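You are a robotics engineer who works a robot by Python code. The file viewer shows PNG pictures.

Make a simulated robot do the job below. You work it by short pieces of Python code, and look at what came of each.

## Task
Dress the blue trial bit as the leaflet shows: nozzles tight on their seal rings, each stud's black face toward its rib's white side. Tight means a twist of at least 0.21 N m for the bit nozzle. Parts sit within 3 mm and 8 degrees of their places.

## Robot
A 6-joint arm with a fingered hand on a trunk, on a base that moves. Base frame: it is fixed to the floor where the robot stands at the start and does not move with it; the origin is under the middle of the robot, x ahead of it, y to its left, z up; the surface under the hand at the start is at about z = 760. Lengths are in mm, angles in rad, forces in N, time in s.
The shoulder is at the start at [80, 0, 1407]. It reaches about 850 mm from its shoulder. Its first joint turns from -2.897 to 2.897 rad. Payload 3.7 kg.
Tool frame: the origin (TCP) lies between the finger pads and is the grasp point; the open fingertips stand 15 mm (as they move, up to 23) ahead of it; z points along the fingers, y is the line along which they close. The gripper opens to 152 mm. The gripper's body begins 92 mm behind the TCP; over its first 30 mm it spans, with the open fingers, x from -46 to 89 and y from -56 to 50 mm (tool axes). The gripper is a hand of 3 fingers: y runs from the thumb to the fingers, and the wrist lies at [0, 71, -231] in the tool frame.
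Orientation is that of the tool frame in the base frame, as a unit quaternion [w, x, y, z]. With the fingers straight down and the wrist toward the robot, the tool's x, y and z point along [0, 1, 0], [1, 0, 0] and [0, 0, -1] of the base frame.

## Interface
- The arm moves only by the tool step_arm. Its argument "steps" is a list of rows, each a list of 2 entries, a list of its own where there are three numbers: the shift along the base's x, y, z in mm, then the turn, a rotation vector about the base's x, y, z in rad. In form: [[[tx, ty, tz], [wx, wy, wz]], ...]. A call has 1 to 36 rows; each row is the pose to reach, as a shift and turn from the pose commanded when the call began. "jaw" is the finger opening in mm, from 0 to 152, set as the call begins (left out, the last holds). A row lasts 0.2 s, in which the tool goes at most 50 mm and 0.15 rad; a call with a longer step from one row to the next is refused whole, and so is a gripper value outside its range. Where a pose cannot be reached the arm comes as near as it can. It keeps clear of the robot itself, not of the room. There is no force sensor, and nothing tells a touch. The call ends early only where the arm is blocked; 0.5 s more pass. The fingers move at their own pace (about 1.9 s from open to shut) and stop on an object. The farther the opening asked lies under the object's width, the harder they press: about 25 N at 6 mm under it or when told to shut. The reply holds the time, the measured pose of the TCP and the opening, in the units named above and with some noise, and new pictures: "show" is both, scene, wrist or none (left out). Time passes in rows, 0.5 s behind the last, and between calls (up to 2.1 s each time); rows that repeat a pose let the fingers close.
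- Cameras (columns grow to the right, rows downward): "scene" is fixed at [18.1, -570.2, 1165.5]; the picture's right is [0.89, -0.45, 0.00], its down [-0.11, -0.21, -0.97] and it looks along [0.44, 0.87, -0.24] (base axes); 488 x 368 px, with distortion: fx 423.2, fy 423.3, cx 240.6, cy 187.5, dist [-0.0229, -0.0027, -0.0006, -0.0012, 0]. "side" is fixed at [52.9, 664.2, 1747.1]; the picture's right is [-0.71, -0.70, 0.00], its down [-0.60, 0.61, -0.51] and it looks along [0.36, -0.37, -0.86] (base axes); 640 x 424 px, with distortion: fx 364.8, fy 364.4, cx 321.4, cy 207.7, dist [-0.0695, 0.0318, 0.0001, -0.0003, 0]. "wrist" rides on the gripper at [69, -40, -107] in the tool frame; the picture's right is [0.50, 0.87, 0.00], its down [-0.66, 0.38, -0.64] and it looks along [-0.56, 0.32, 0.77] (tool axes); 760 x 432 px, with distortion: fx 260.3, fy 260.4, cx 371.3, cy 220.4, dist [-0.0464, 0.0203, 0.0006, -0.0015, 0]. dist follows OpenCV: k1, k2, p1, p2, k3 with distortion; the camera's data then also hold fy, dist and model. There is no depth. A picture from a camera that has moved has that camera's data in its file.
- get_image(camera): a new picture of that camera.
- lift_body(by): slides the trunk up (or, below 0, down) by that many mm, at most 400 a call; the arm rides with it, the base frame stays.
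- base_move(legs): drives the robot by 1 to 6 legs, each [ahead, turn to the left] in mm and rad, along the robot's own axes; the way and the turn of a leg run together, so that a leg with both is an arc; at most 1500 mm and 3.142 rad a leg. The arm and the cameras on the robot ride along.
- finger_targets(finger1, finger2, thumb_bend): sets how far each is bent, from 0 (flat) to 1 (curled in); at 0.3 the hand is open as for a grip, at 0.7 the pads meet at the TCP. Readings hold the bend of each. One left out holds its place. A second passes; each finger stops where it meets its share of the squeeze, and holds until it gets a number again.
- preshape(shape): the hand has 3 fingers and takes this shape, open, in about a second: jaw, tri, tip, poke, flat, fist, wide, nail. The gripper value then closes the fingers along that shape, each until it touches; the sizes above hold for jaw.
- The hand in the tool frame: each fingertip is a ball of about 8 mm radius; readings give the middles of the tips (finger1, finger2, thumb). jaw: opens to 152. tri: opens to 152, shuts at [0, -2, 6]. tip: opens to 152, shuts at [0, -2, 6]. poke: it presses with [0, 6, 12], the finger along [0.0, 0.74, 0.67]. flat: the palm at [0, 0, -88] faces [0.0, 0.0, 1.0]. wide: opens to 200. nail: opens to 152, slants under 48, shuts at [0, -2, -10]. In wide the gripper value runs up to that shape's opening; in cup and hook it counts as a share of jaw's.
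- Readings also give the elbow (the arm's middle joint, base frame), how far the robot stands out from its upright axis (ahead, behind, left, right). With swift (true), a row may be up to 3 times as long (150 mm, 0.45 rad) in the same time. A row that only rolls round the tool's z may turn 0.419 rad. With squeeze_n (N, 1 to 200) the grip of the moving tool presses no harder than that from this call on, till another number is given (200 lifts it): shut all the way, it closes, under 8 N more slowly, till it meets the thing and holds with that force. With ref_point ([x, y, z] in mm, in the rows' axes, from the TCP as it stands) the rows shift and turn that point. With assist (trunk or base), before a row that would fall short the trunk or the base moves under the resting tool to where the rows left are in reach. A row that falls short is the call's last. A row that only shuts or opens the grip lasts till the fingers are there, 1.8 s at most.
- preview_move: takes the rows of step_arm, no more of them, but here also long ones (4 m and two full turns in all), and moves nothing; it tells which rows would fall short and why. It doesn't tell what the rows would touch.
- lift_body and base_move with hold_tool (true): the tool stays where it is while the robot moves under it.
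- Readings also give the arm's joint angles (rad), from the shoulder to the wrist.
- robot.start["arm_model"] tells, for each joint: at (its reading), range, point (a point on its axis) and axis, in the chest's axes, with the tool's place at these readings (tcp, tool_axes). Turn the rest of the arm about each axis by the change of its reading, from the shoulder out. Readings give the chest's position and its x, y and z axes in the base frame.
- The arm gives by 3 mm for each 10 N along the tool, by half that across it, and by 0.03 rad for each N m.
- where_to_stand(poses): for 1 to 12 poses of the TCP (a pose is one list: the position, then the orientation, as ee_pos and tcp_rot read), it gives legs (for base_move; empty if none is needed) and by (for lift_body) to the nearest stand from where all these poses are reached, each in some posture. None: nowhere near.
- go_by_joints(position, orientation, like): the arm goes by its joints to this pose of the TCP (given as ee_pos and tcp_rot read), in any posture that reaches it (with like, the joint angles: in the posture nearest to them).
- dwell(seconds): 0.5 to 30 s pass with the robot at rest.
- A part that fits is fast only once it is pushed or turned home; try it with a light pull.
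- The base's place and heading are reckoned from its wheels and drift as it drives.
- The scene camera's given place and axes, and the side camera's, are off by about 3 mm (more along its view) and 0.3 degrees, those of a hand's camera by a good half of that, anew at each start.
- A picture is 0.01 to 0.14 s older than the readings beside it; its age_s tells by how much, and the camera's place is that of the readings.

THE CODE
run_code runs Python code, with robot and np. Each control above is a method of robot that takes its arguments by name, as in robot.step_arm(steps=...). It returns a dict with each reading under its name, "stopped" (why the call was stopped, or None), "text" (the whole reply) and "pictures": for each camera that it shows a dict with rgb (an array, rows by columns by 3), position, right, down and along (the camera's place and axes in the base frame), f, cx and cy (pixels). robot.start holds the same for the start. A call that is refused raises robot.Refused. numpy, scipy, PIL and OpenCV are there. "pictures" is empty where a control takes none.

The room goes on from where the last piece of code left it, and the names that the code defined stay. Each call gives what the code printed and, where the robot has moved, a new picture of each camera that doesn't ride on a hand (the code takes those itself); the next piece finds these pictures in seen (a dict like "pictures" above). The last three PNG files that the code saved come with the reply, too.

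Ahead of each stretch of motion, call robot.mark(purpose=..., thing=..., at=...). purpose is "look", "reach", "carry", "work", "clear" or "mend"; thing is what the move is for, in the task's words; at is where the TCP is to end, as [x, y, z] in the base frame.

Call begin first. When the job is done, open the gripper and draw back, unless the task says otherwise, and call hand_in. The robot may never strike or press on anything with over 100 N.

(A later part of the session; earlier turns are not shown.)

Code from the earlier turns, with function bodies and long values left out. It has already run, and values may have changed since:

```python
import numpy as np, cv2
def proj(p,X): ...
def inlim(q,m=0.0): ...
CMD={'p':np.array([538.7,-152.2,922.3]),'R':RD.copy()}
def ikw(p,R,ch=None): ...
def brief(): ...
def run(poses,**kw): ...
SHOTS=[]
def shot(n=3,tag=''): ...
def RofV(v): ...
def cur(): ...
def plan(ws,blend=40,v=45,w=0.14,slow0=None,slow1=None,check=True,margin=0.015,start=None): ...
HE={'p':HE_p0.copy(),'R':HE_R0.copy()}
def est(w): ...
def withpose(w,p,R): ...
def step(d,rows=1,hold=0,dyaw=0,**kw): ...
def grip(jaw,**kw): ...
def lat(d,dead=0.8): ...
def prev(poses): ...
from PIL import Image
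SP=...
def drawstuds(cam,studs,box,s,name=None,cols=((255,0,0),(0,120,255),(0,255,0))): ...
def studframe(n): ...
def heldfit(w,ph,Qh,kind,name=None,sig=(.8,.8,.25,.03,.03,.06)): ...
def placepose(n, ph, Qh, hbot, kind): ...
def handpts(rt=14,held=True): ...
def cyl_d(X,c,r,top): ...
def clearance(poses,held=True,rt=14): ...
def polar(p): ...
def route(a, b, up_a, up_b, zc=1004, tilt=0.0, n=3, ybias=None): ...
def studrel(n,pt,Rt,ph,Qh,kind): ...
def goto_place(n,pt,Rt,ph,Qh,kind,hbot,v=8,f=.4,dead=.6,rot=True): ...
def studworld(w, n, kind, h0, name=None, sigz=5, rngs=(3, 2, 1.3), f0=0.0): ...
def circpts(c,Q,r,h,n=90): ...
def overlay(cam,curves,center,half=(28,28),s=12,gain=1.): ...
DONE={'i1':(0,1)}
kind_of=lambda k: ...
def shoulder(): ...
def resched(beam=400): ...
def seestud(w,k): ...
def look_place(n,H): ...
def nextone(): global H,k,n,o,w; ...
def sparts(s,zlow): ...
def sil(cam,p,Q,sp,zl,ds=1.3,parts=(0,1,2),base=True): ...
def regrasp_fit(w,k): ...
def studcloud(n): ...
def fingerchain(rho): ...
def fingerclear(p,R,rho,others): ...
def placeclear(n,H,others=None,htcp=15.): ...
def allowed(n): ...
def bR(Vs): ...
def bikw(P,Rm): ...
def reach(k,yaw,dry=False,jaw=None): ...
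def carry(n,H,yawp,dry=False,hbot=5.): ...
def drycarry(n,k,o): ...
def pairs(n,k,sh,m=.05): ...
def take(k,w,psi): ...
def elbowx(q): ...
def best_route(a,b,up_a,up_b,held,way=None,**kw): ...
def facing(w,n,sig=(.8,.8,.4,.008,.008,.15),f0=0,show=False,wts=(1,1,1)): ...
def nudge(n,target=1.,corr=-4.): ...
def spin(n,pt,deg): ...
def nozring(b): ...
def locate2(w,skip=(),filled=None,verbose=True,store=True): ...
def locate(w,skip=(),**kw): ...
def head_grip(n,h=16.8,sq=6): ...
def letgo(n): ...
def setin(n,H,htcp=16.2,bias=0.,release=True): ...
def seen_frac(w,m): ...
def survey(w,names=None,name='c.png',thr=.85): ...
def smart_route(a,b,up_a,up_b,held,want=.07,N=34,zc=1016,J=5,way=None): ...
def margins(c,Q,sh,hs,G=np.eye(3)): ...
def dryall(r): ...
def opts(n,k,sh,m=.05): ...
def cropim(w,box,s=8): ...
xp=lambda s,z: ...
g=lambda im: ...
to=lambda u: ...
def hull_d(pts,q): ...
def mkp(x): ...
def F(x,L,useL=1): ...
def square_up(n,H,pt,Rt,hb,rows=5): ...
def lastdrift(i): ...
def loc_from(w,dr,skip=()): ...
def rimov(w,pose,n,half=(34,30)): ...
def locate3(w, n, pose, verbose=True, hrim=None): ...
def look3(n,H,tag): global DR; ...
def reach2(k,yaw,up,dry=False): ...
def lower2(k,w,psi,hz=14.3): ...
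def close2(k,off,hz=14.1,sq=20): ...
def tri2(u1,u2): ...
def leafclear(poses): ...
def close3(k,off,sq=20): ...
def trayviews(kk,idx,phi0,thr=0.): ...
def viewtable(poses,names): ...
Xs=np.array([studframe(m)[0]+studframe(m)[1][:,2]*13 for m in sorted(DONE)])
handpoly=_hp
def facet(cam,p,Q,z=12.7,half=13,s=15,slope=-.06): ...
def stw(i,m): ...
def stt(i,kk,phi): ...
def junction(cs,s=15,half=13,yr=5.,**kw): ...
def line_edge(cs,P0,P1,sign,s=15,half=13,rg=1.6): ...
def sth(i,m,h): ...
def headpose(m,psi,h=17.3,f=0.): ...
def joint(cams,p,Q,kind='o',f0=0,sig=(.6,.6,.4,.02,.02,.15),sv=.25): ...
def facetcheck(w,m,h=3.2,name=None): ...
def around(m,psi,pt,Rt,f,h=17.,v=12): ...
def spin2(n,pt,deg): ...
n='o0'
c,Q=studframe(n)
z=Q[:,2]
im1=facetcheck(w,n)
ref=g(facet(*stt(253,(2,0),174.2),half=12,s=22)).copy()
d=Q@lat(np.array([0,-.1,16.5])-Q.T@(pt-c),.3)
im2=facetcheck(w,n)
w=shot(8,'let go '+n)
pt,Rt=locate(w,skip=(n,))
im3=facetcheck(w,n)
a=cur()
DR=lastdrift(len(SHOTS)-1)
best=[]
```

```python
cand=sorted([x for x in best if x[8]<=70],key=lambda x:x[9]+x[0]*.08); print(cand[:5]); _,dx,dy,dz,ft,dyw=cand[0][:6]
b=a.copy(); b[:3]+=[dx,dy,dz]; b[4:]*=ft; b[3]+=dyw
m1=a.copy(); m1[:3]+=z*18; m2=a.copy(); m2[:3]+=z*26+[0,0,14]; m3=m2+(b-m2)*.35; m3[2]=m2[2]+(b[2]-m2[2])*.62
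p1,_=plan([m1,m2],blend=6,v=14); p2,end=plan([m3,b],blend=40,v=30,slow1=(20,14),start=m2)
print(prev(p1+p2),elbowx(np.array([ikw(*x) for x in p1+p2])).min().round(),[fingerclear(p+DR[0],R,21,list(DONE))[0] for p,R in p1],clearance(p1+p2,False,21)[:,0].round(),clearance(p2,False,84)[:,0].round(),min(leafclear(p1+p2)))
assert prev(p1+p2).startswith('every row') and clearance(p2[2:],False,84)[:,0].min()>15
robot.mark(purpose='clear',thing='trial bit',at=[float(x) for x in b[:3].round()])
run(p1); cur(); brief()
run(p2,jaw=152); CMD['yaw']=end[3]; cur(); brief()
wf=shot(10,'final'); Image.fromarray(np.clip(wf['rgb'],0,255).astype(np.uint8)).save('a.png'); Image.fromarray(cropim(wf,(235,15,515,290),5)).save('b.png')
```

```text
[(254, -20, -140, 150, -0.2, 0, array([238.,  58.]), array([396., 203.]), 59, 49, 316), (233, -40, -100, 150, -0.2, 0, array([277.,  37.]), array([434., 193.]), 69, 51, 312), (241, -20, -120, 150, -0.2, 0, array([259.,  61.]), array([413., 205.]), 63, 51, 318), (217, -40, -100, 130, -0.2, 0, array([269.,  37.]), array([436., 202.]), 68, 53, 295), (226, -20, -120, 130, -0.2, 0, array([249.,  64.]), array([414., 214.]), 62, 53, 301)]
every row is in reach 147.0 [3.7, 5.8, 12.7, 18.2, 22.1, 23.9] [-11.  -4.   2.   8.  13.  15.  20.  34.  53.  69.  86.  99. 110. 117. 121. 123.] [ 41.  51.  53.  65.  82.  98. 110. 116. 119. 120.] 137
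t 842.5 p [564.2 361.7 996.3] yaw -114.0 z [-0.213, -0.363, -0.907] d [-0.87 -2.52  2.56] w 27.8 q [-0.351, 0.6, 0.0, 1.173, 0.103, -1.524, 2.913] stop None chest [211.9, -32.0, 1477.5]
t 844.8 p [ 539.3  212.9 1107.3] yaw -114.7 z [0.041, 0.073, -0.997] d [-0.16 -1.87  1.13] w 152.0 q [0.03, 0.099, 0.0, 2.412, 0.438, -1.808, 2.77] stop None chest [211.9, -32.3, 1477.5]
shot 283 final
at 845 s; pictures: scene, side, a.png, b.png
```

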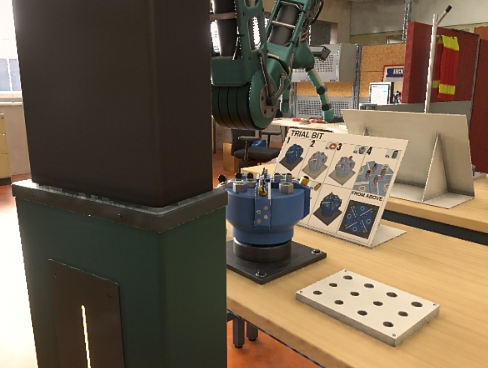

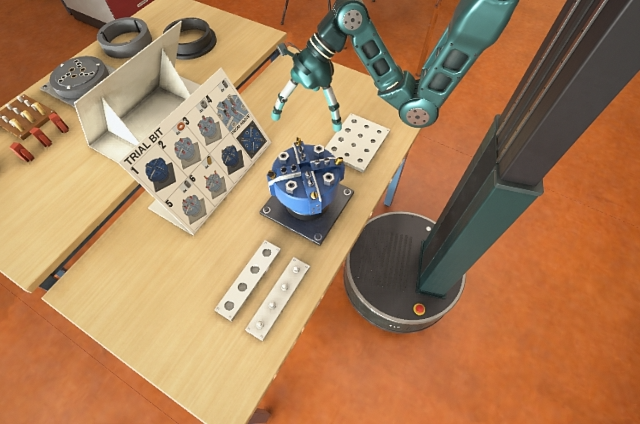

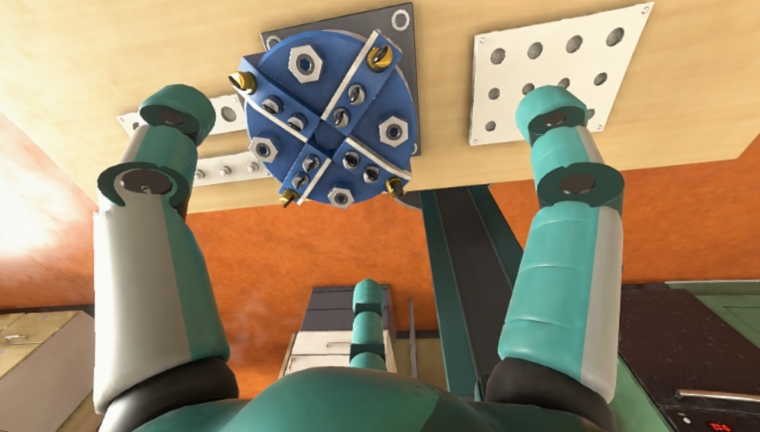

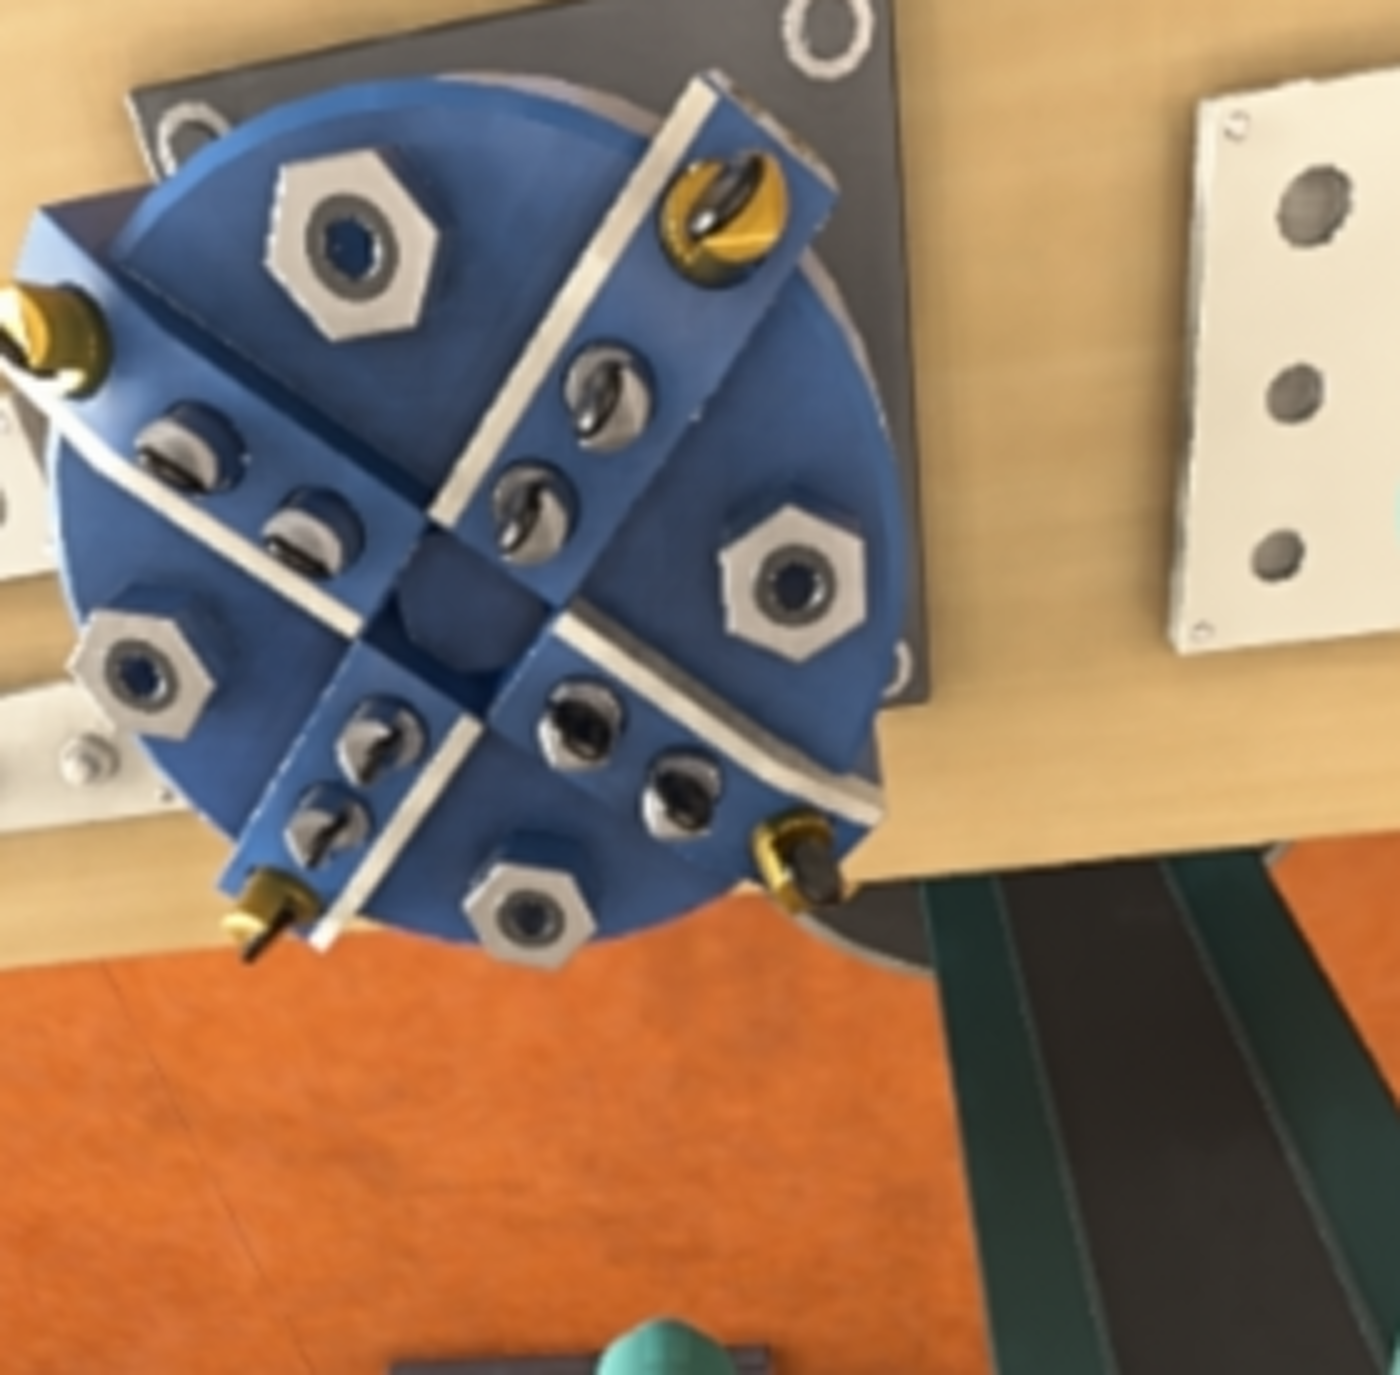

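```python
_hp=handpoly; handpoly=lambda w_:np.zeros((432,760),bool)
pe,Re=est(wf); wf['mask']=np.zeros((432,760),bool); wf['loc']=(pe+DR[0],DR[1]@Re)
locate(wf,pose=wf['loc']); ims=[]; cam=withpose(wf,*wf['loc'])
for m in [g_+str(j) for g_ in 'imo' for j in range(4)]:
    fs=[facing(wf,m,f0=f0) for f0 in (-5,0,5)]; c,Q=studframe(m); v=Q.T@(cam['position']-c)
    print(m,'facing',[round(float(f[0]),1) for f in fs],'pos',fs[1][1],'az %.0f zen %.0f'%(np.degrees(np.arctan2(v[1],v[0])),np.degrees(np.arctan2(np.hypot(*v[:2]),v[2]))))
    kind='o' if m[0]=='o' else 'g'; st_=(c+Q[:,2]*3.2,Q,SP[kind],-3.2); u=proj(cam,c+Q[:,2]*10); bx=(int(u[0])-17,int(u[1])-17,int(u[0])+17,int(u[1])+17)
    im=drawstuds(cam,[st_],bx,11); cv2.putText(im,m,(6,26),0,.9,(255,255,255),2); ims.append(im)
Image.fromarray(np.vstack([np.hstack(ims[i:i+4]) for i in (0,4,8)])).save('a.png')
handpoly=_hp
ims=[]
for nm,cs in {'o3':stw(283,'o3'),'o2':stw(283,'o2')}.items():
    im=g(facet(*cs,half=12,s=22)).copy(); h_=im.shape[0]//2; cv2.line(im,(h_-22,0),(h_-22,2*h_),(0,255,255),1); cv2.line(im,(0,h_),(2*h_,h_),(0,255,255),1); ims.append(im)
    print(nm,junction(cs),line_edge(cs,(-7,1.5),(-2.3,6),1))
Image.fromarray(np.hstack(ims)).save('b.png')
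s0=robot.start['pictures']; now=robot.get_image(camera='side')['pictures']['side'] if 'pictures' in robot.get_image(camera='side') else seen['side']
Image.fromarray(np.hstack([s0['side']['rgb'],now['rgb']]).astype(np.uint8)).save('c.png')
```

```text
fit n 202 mad 0.100 inl 1.00 vs readings [-0.41  1.64 -1.01] [-0.1  0.2  0.5]
  fit2 n 203 160 inl 1.00 0.93 moved [0.05 0.16 0.62] [-1.5 -0.6 -0.3]
i0 facing [0.8, 2.2, 3.3] pos [0.62 0.03 3.27] az 167 zen 25
i1 facing [-4.6, -3.2, -1.2] pos [-0.37  0.08  3.17] az 92 zen 29
i2 facing [-7.7, -6.1, -4.3] pos [0.14 0.39 3.16] az 18 zen 25
i3 facing [-0.2, 0.6, 1.3] pos [ 0.08 -0.04  3.2 ] az -86 zen 18
m0 facing [0.1, 1.2, 3.8] pos [ 0.35 -0.23  3.26] az 156 zen 26
m1 facing [-3.8, -1.6, 3.6] pos [-0.26  0.12  3.17] az 92 zen 34
m2 facing [-6.6, -5.3, -4.3] pos [-0.03  0.14  3.2 ] az 29 zen 27
m3 facing [0.6, 0.8, 1.9] pos [-0.35 -0.1   3.2 ] az -85 zen 13
o0 facing [-2.6, -1.7, -0.9] pos [ 0.1  -0.28  3.25] az 122 zen 47
o1 facing [-3.7, -3.0, -2.9] pos [ 0.04 -0.07  3.21] az 91 zen 62
o2 facing [0.5, 3.2, 6.5] pos [ 0.14 -0.48  3.29] az 60 zen 49
o3 facing [-3.6, -3.0, -2.8] pos [-0.17 -0.71  3.29] az 87 zen 19
o3 (np.float64(-8.432638789603107), np.float64(-2.1993777476280796), np.float64(0.19971478590495928)) (np.float64(38.82690862483715), np.float64(0.243378001368058))
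o2 (np.float64(-1.2949448072862395), np.float64(-2.881981271358038), np.float64(0.23269281786182255)) (np.float64(19.744802626545642), np.float64(0.7582158845117322))
at 845 s; pictures: a.png, b.png, c.png
```

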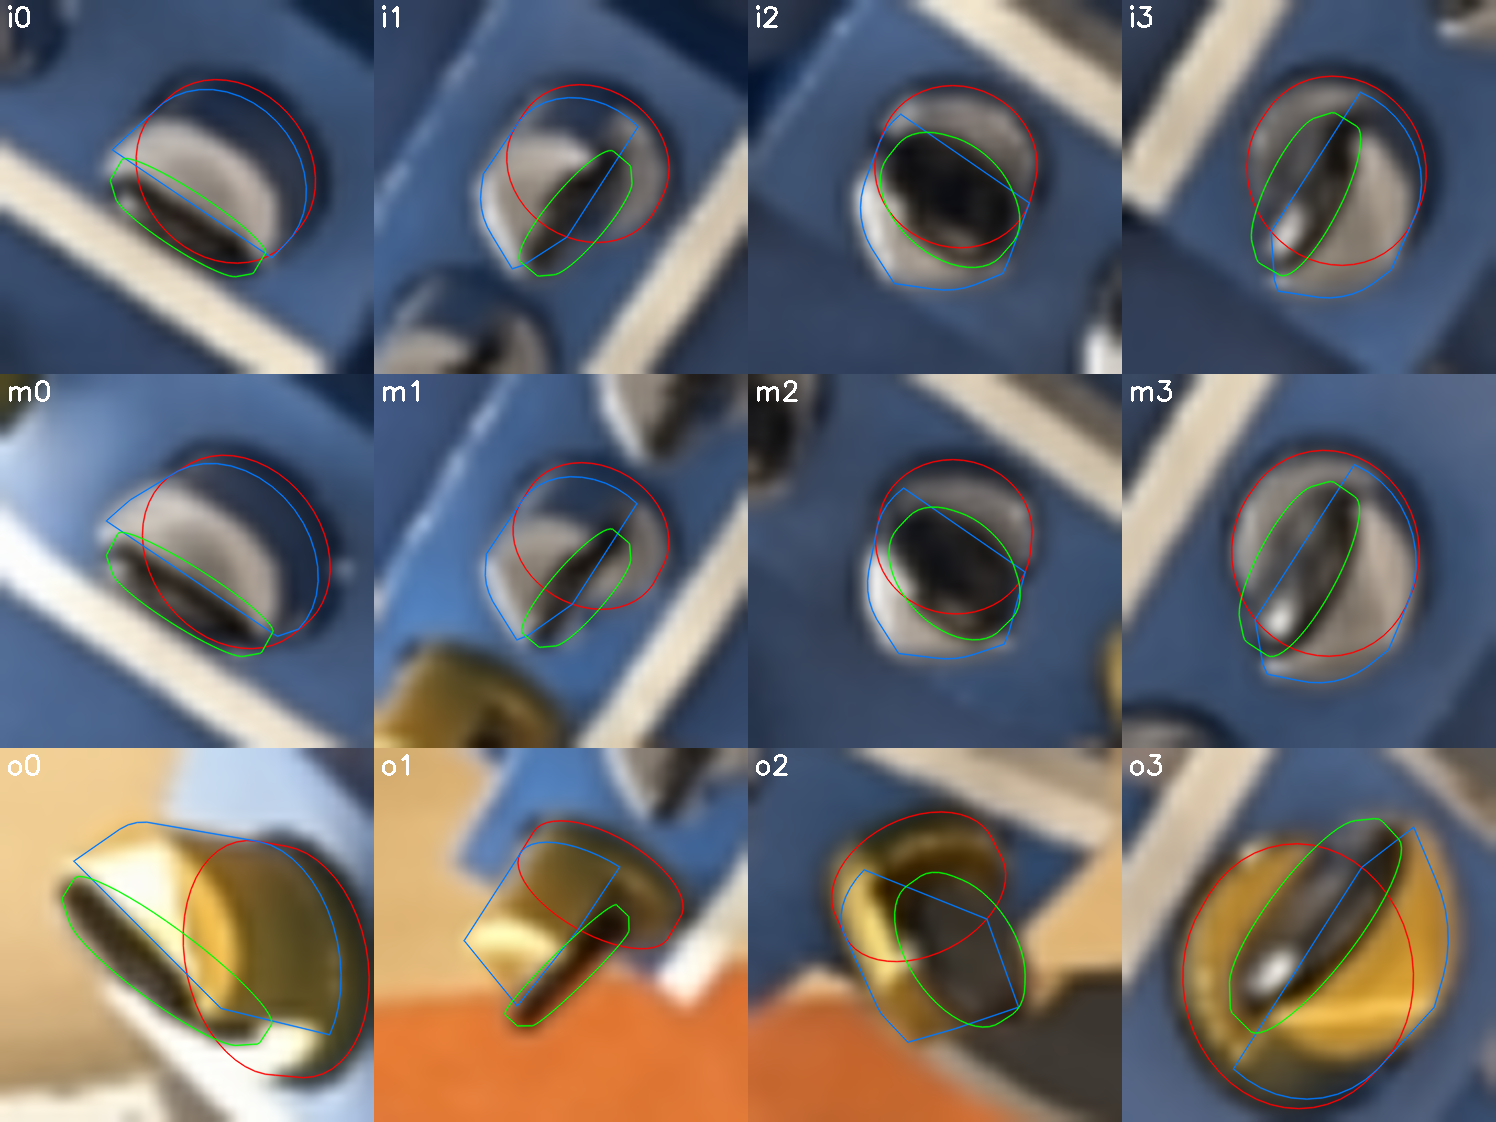

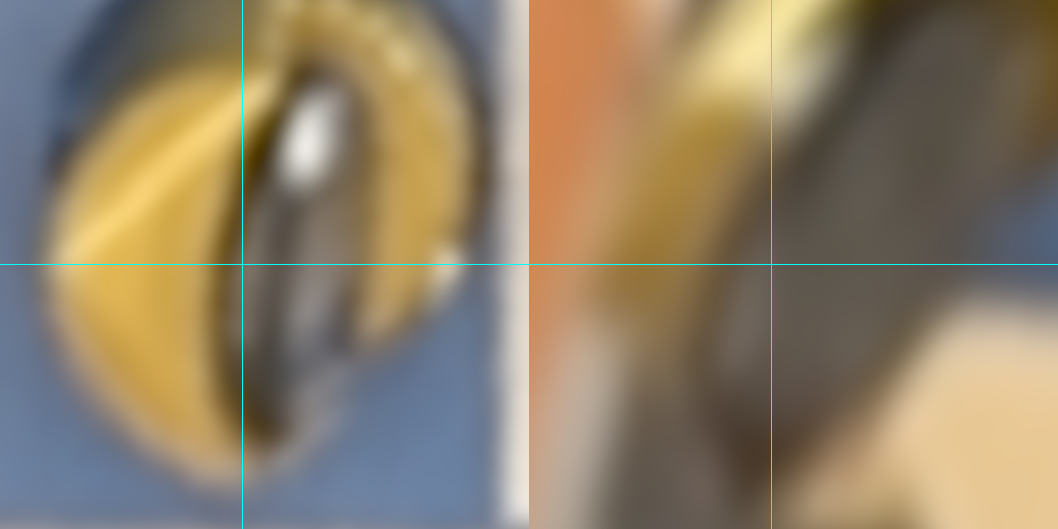

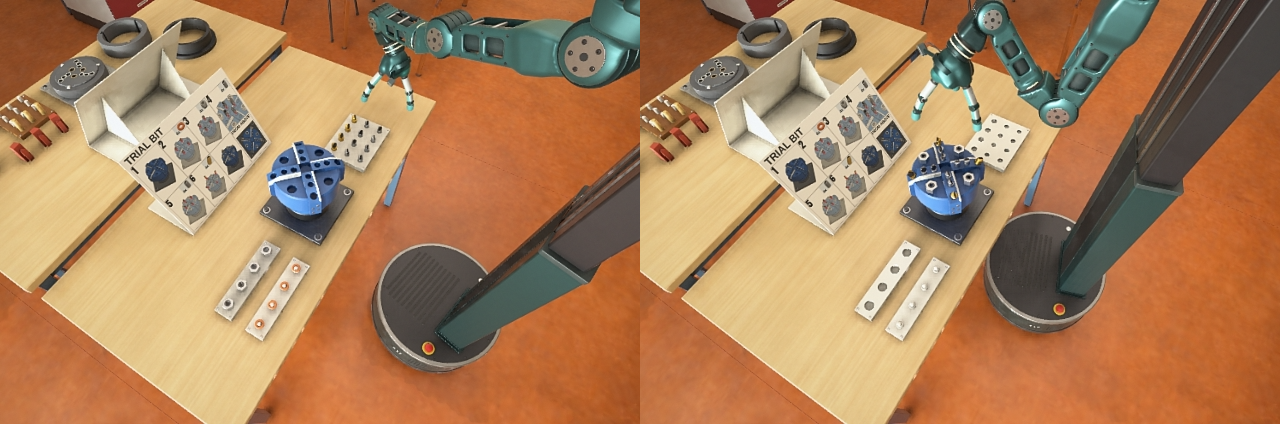

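```python
ims=[]
for i in (267,278):
    for m in ('i2','m2'):
        f,rel,sc,nn,im=facing(SHOTS[i],m,show=True); print(i,m,round(f,1),rel,round(sc),nn); im=cv2.resize(im,(390,540),interpolation=cv2.INTER_AREA); cv2.putText(im,'%d %s %.1f'%(i,m,f),(8,28),0,.9,(255,255,255),2); ims.append(im)
Image.fromarray(np.hstack(ims)).save('a.png')
for m in ('i2','m2'): print(m,'earlier frontal view (251):',round(facing(SHOTS[251],m)[0],1))
c,Q=studframe('o3'); print('o3',joint([withpose(SHOTS[i],*SHOTS[i]['loc']) for i in (251,260,278,282,283)],c+Q[:,2]*3.2,Q,f0=-4))
c,Q=studframe('o2'); print('o2',[joint([withpose(SHOTS[i],*SHOTS[i]['loc']) for i in (278,283)],c+Q[:,2]*3.2,Q,f0=f0) for f0 in (0,5)])
```

```text
267 i2 0.2 [0.12 0.09 3.44] 63 118
267 m2 -1.2 [-0.19 -0.09  3.19] 62 106
278 i2 0.6 [0.16 0.19 3.43] 65 119
278 m2 0.2 [-0.15 -0.04  3.3 ] 62 105
i2 earlier frontal view (251): 5.4
m2 earlier frontal view (251): -5.1
o3 (array([-0.07, -0.54,  0.3 ]), array([ 0.2, -0. , -4. ]), 437)
o2 [(array([-0.15, -0.63, -0.07]), array([-0.1, -0.6,  4.9]), 93), (array([-0.18, -0.62, -0.07]), array([-0.1, -0.5,  4.9]), 93)]
at 845 s; pictures: a.png
```

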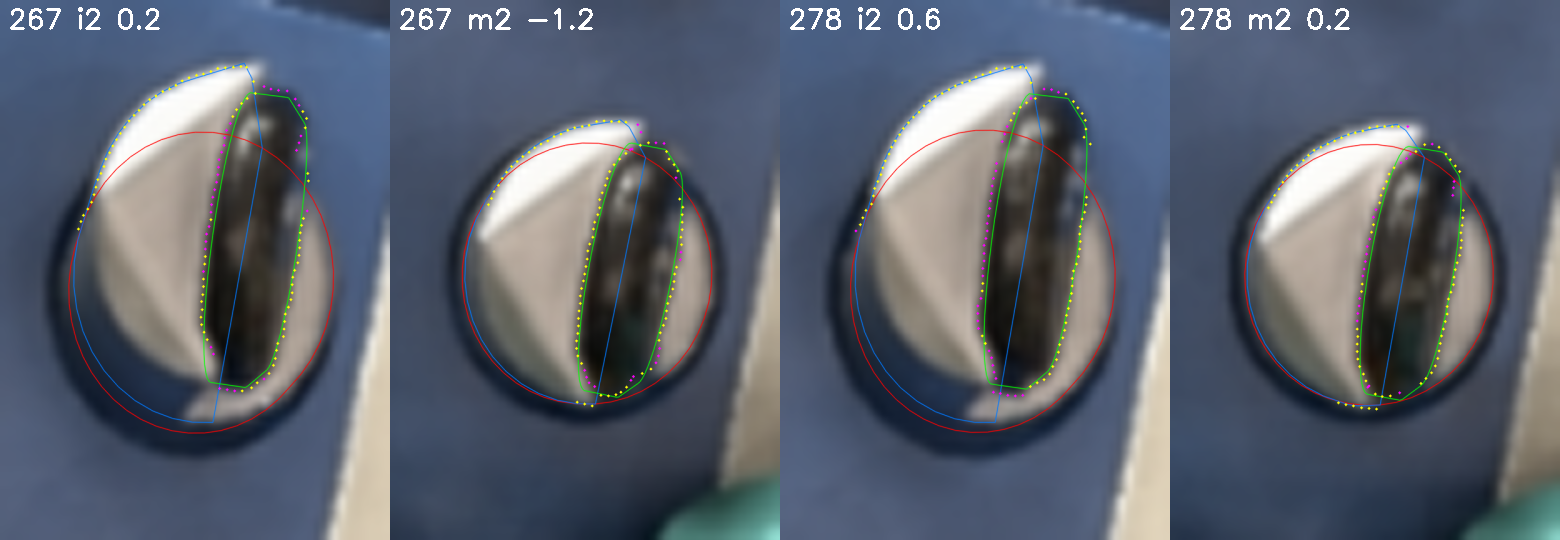

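Request:
hand_in()

```text
Handed in.
```

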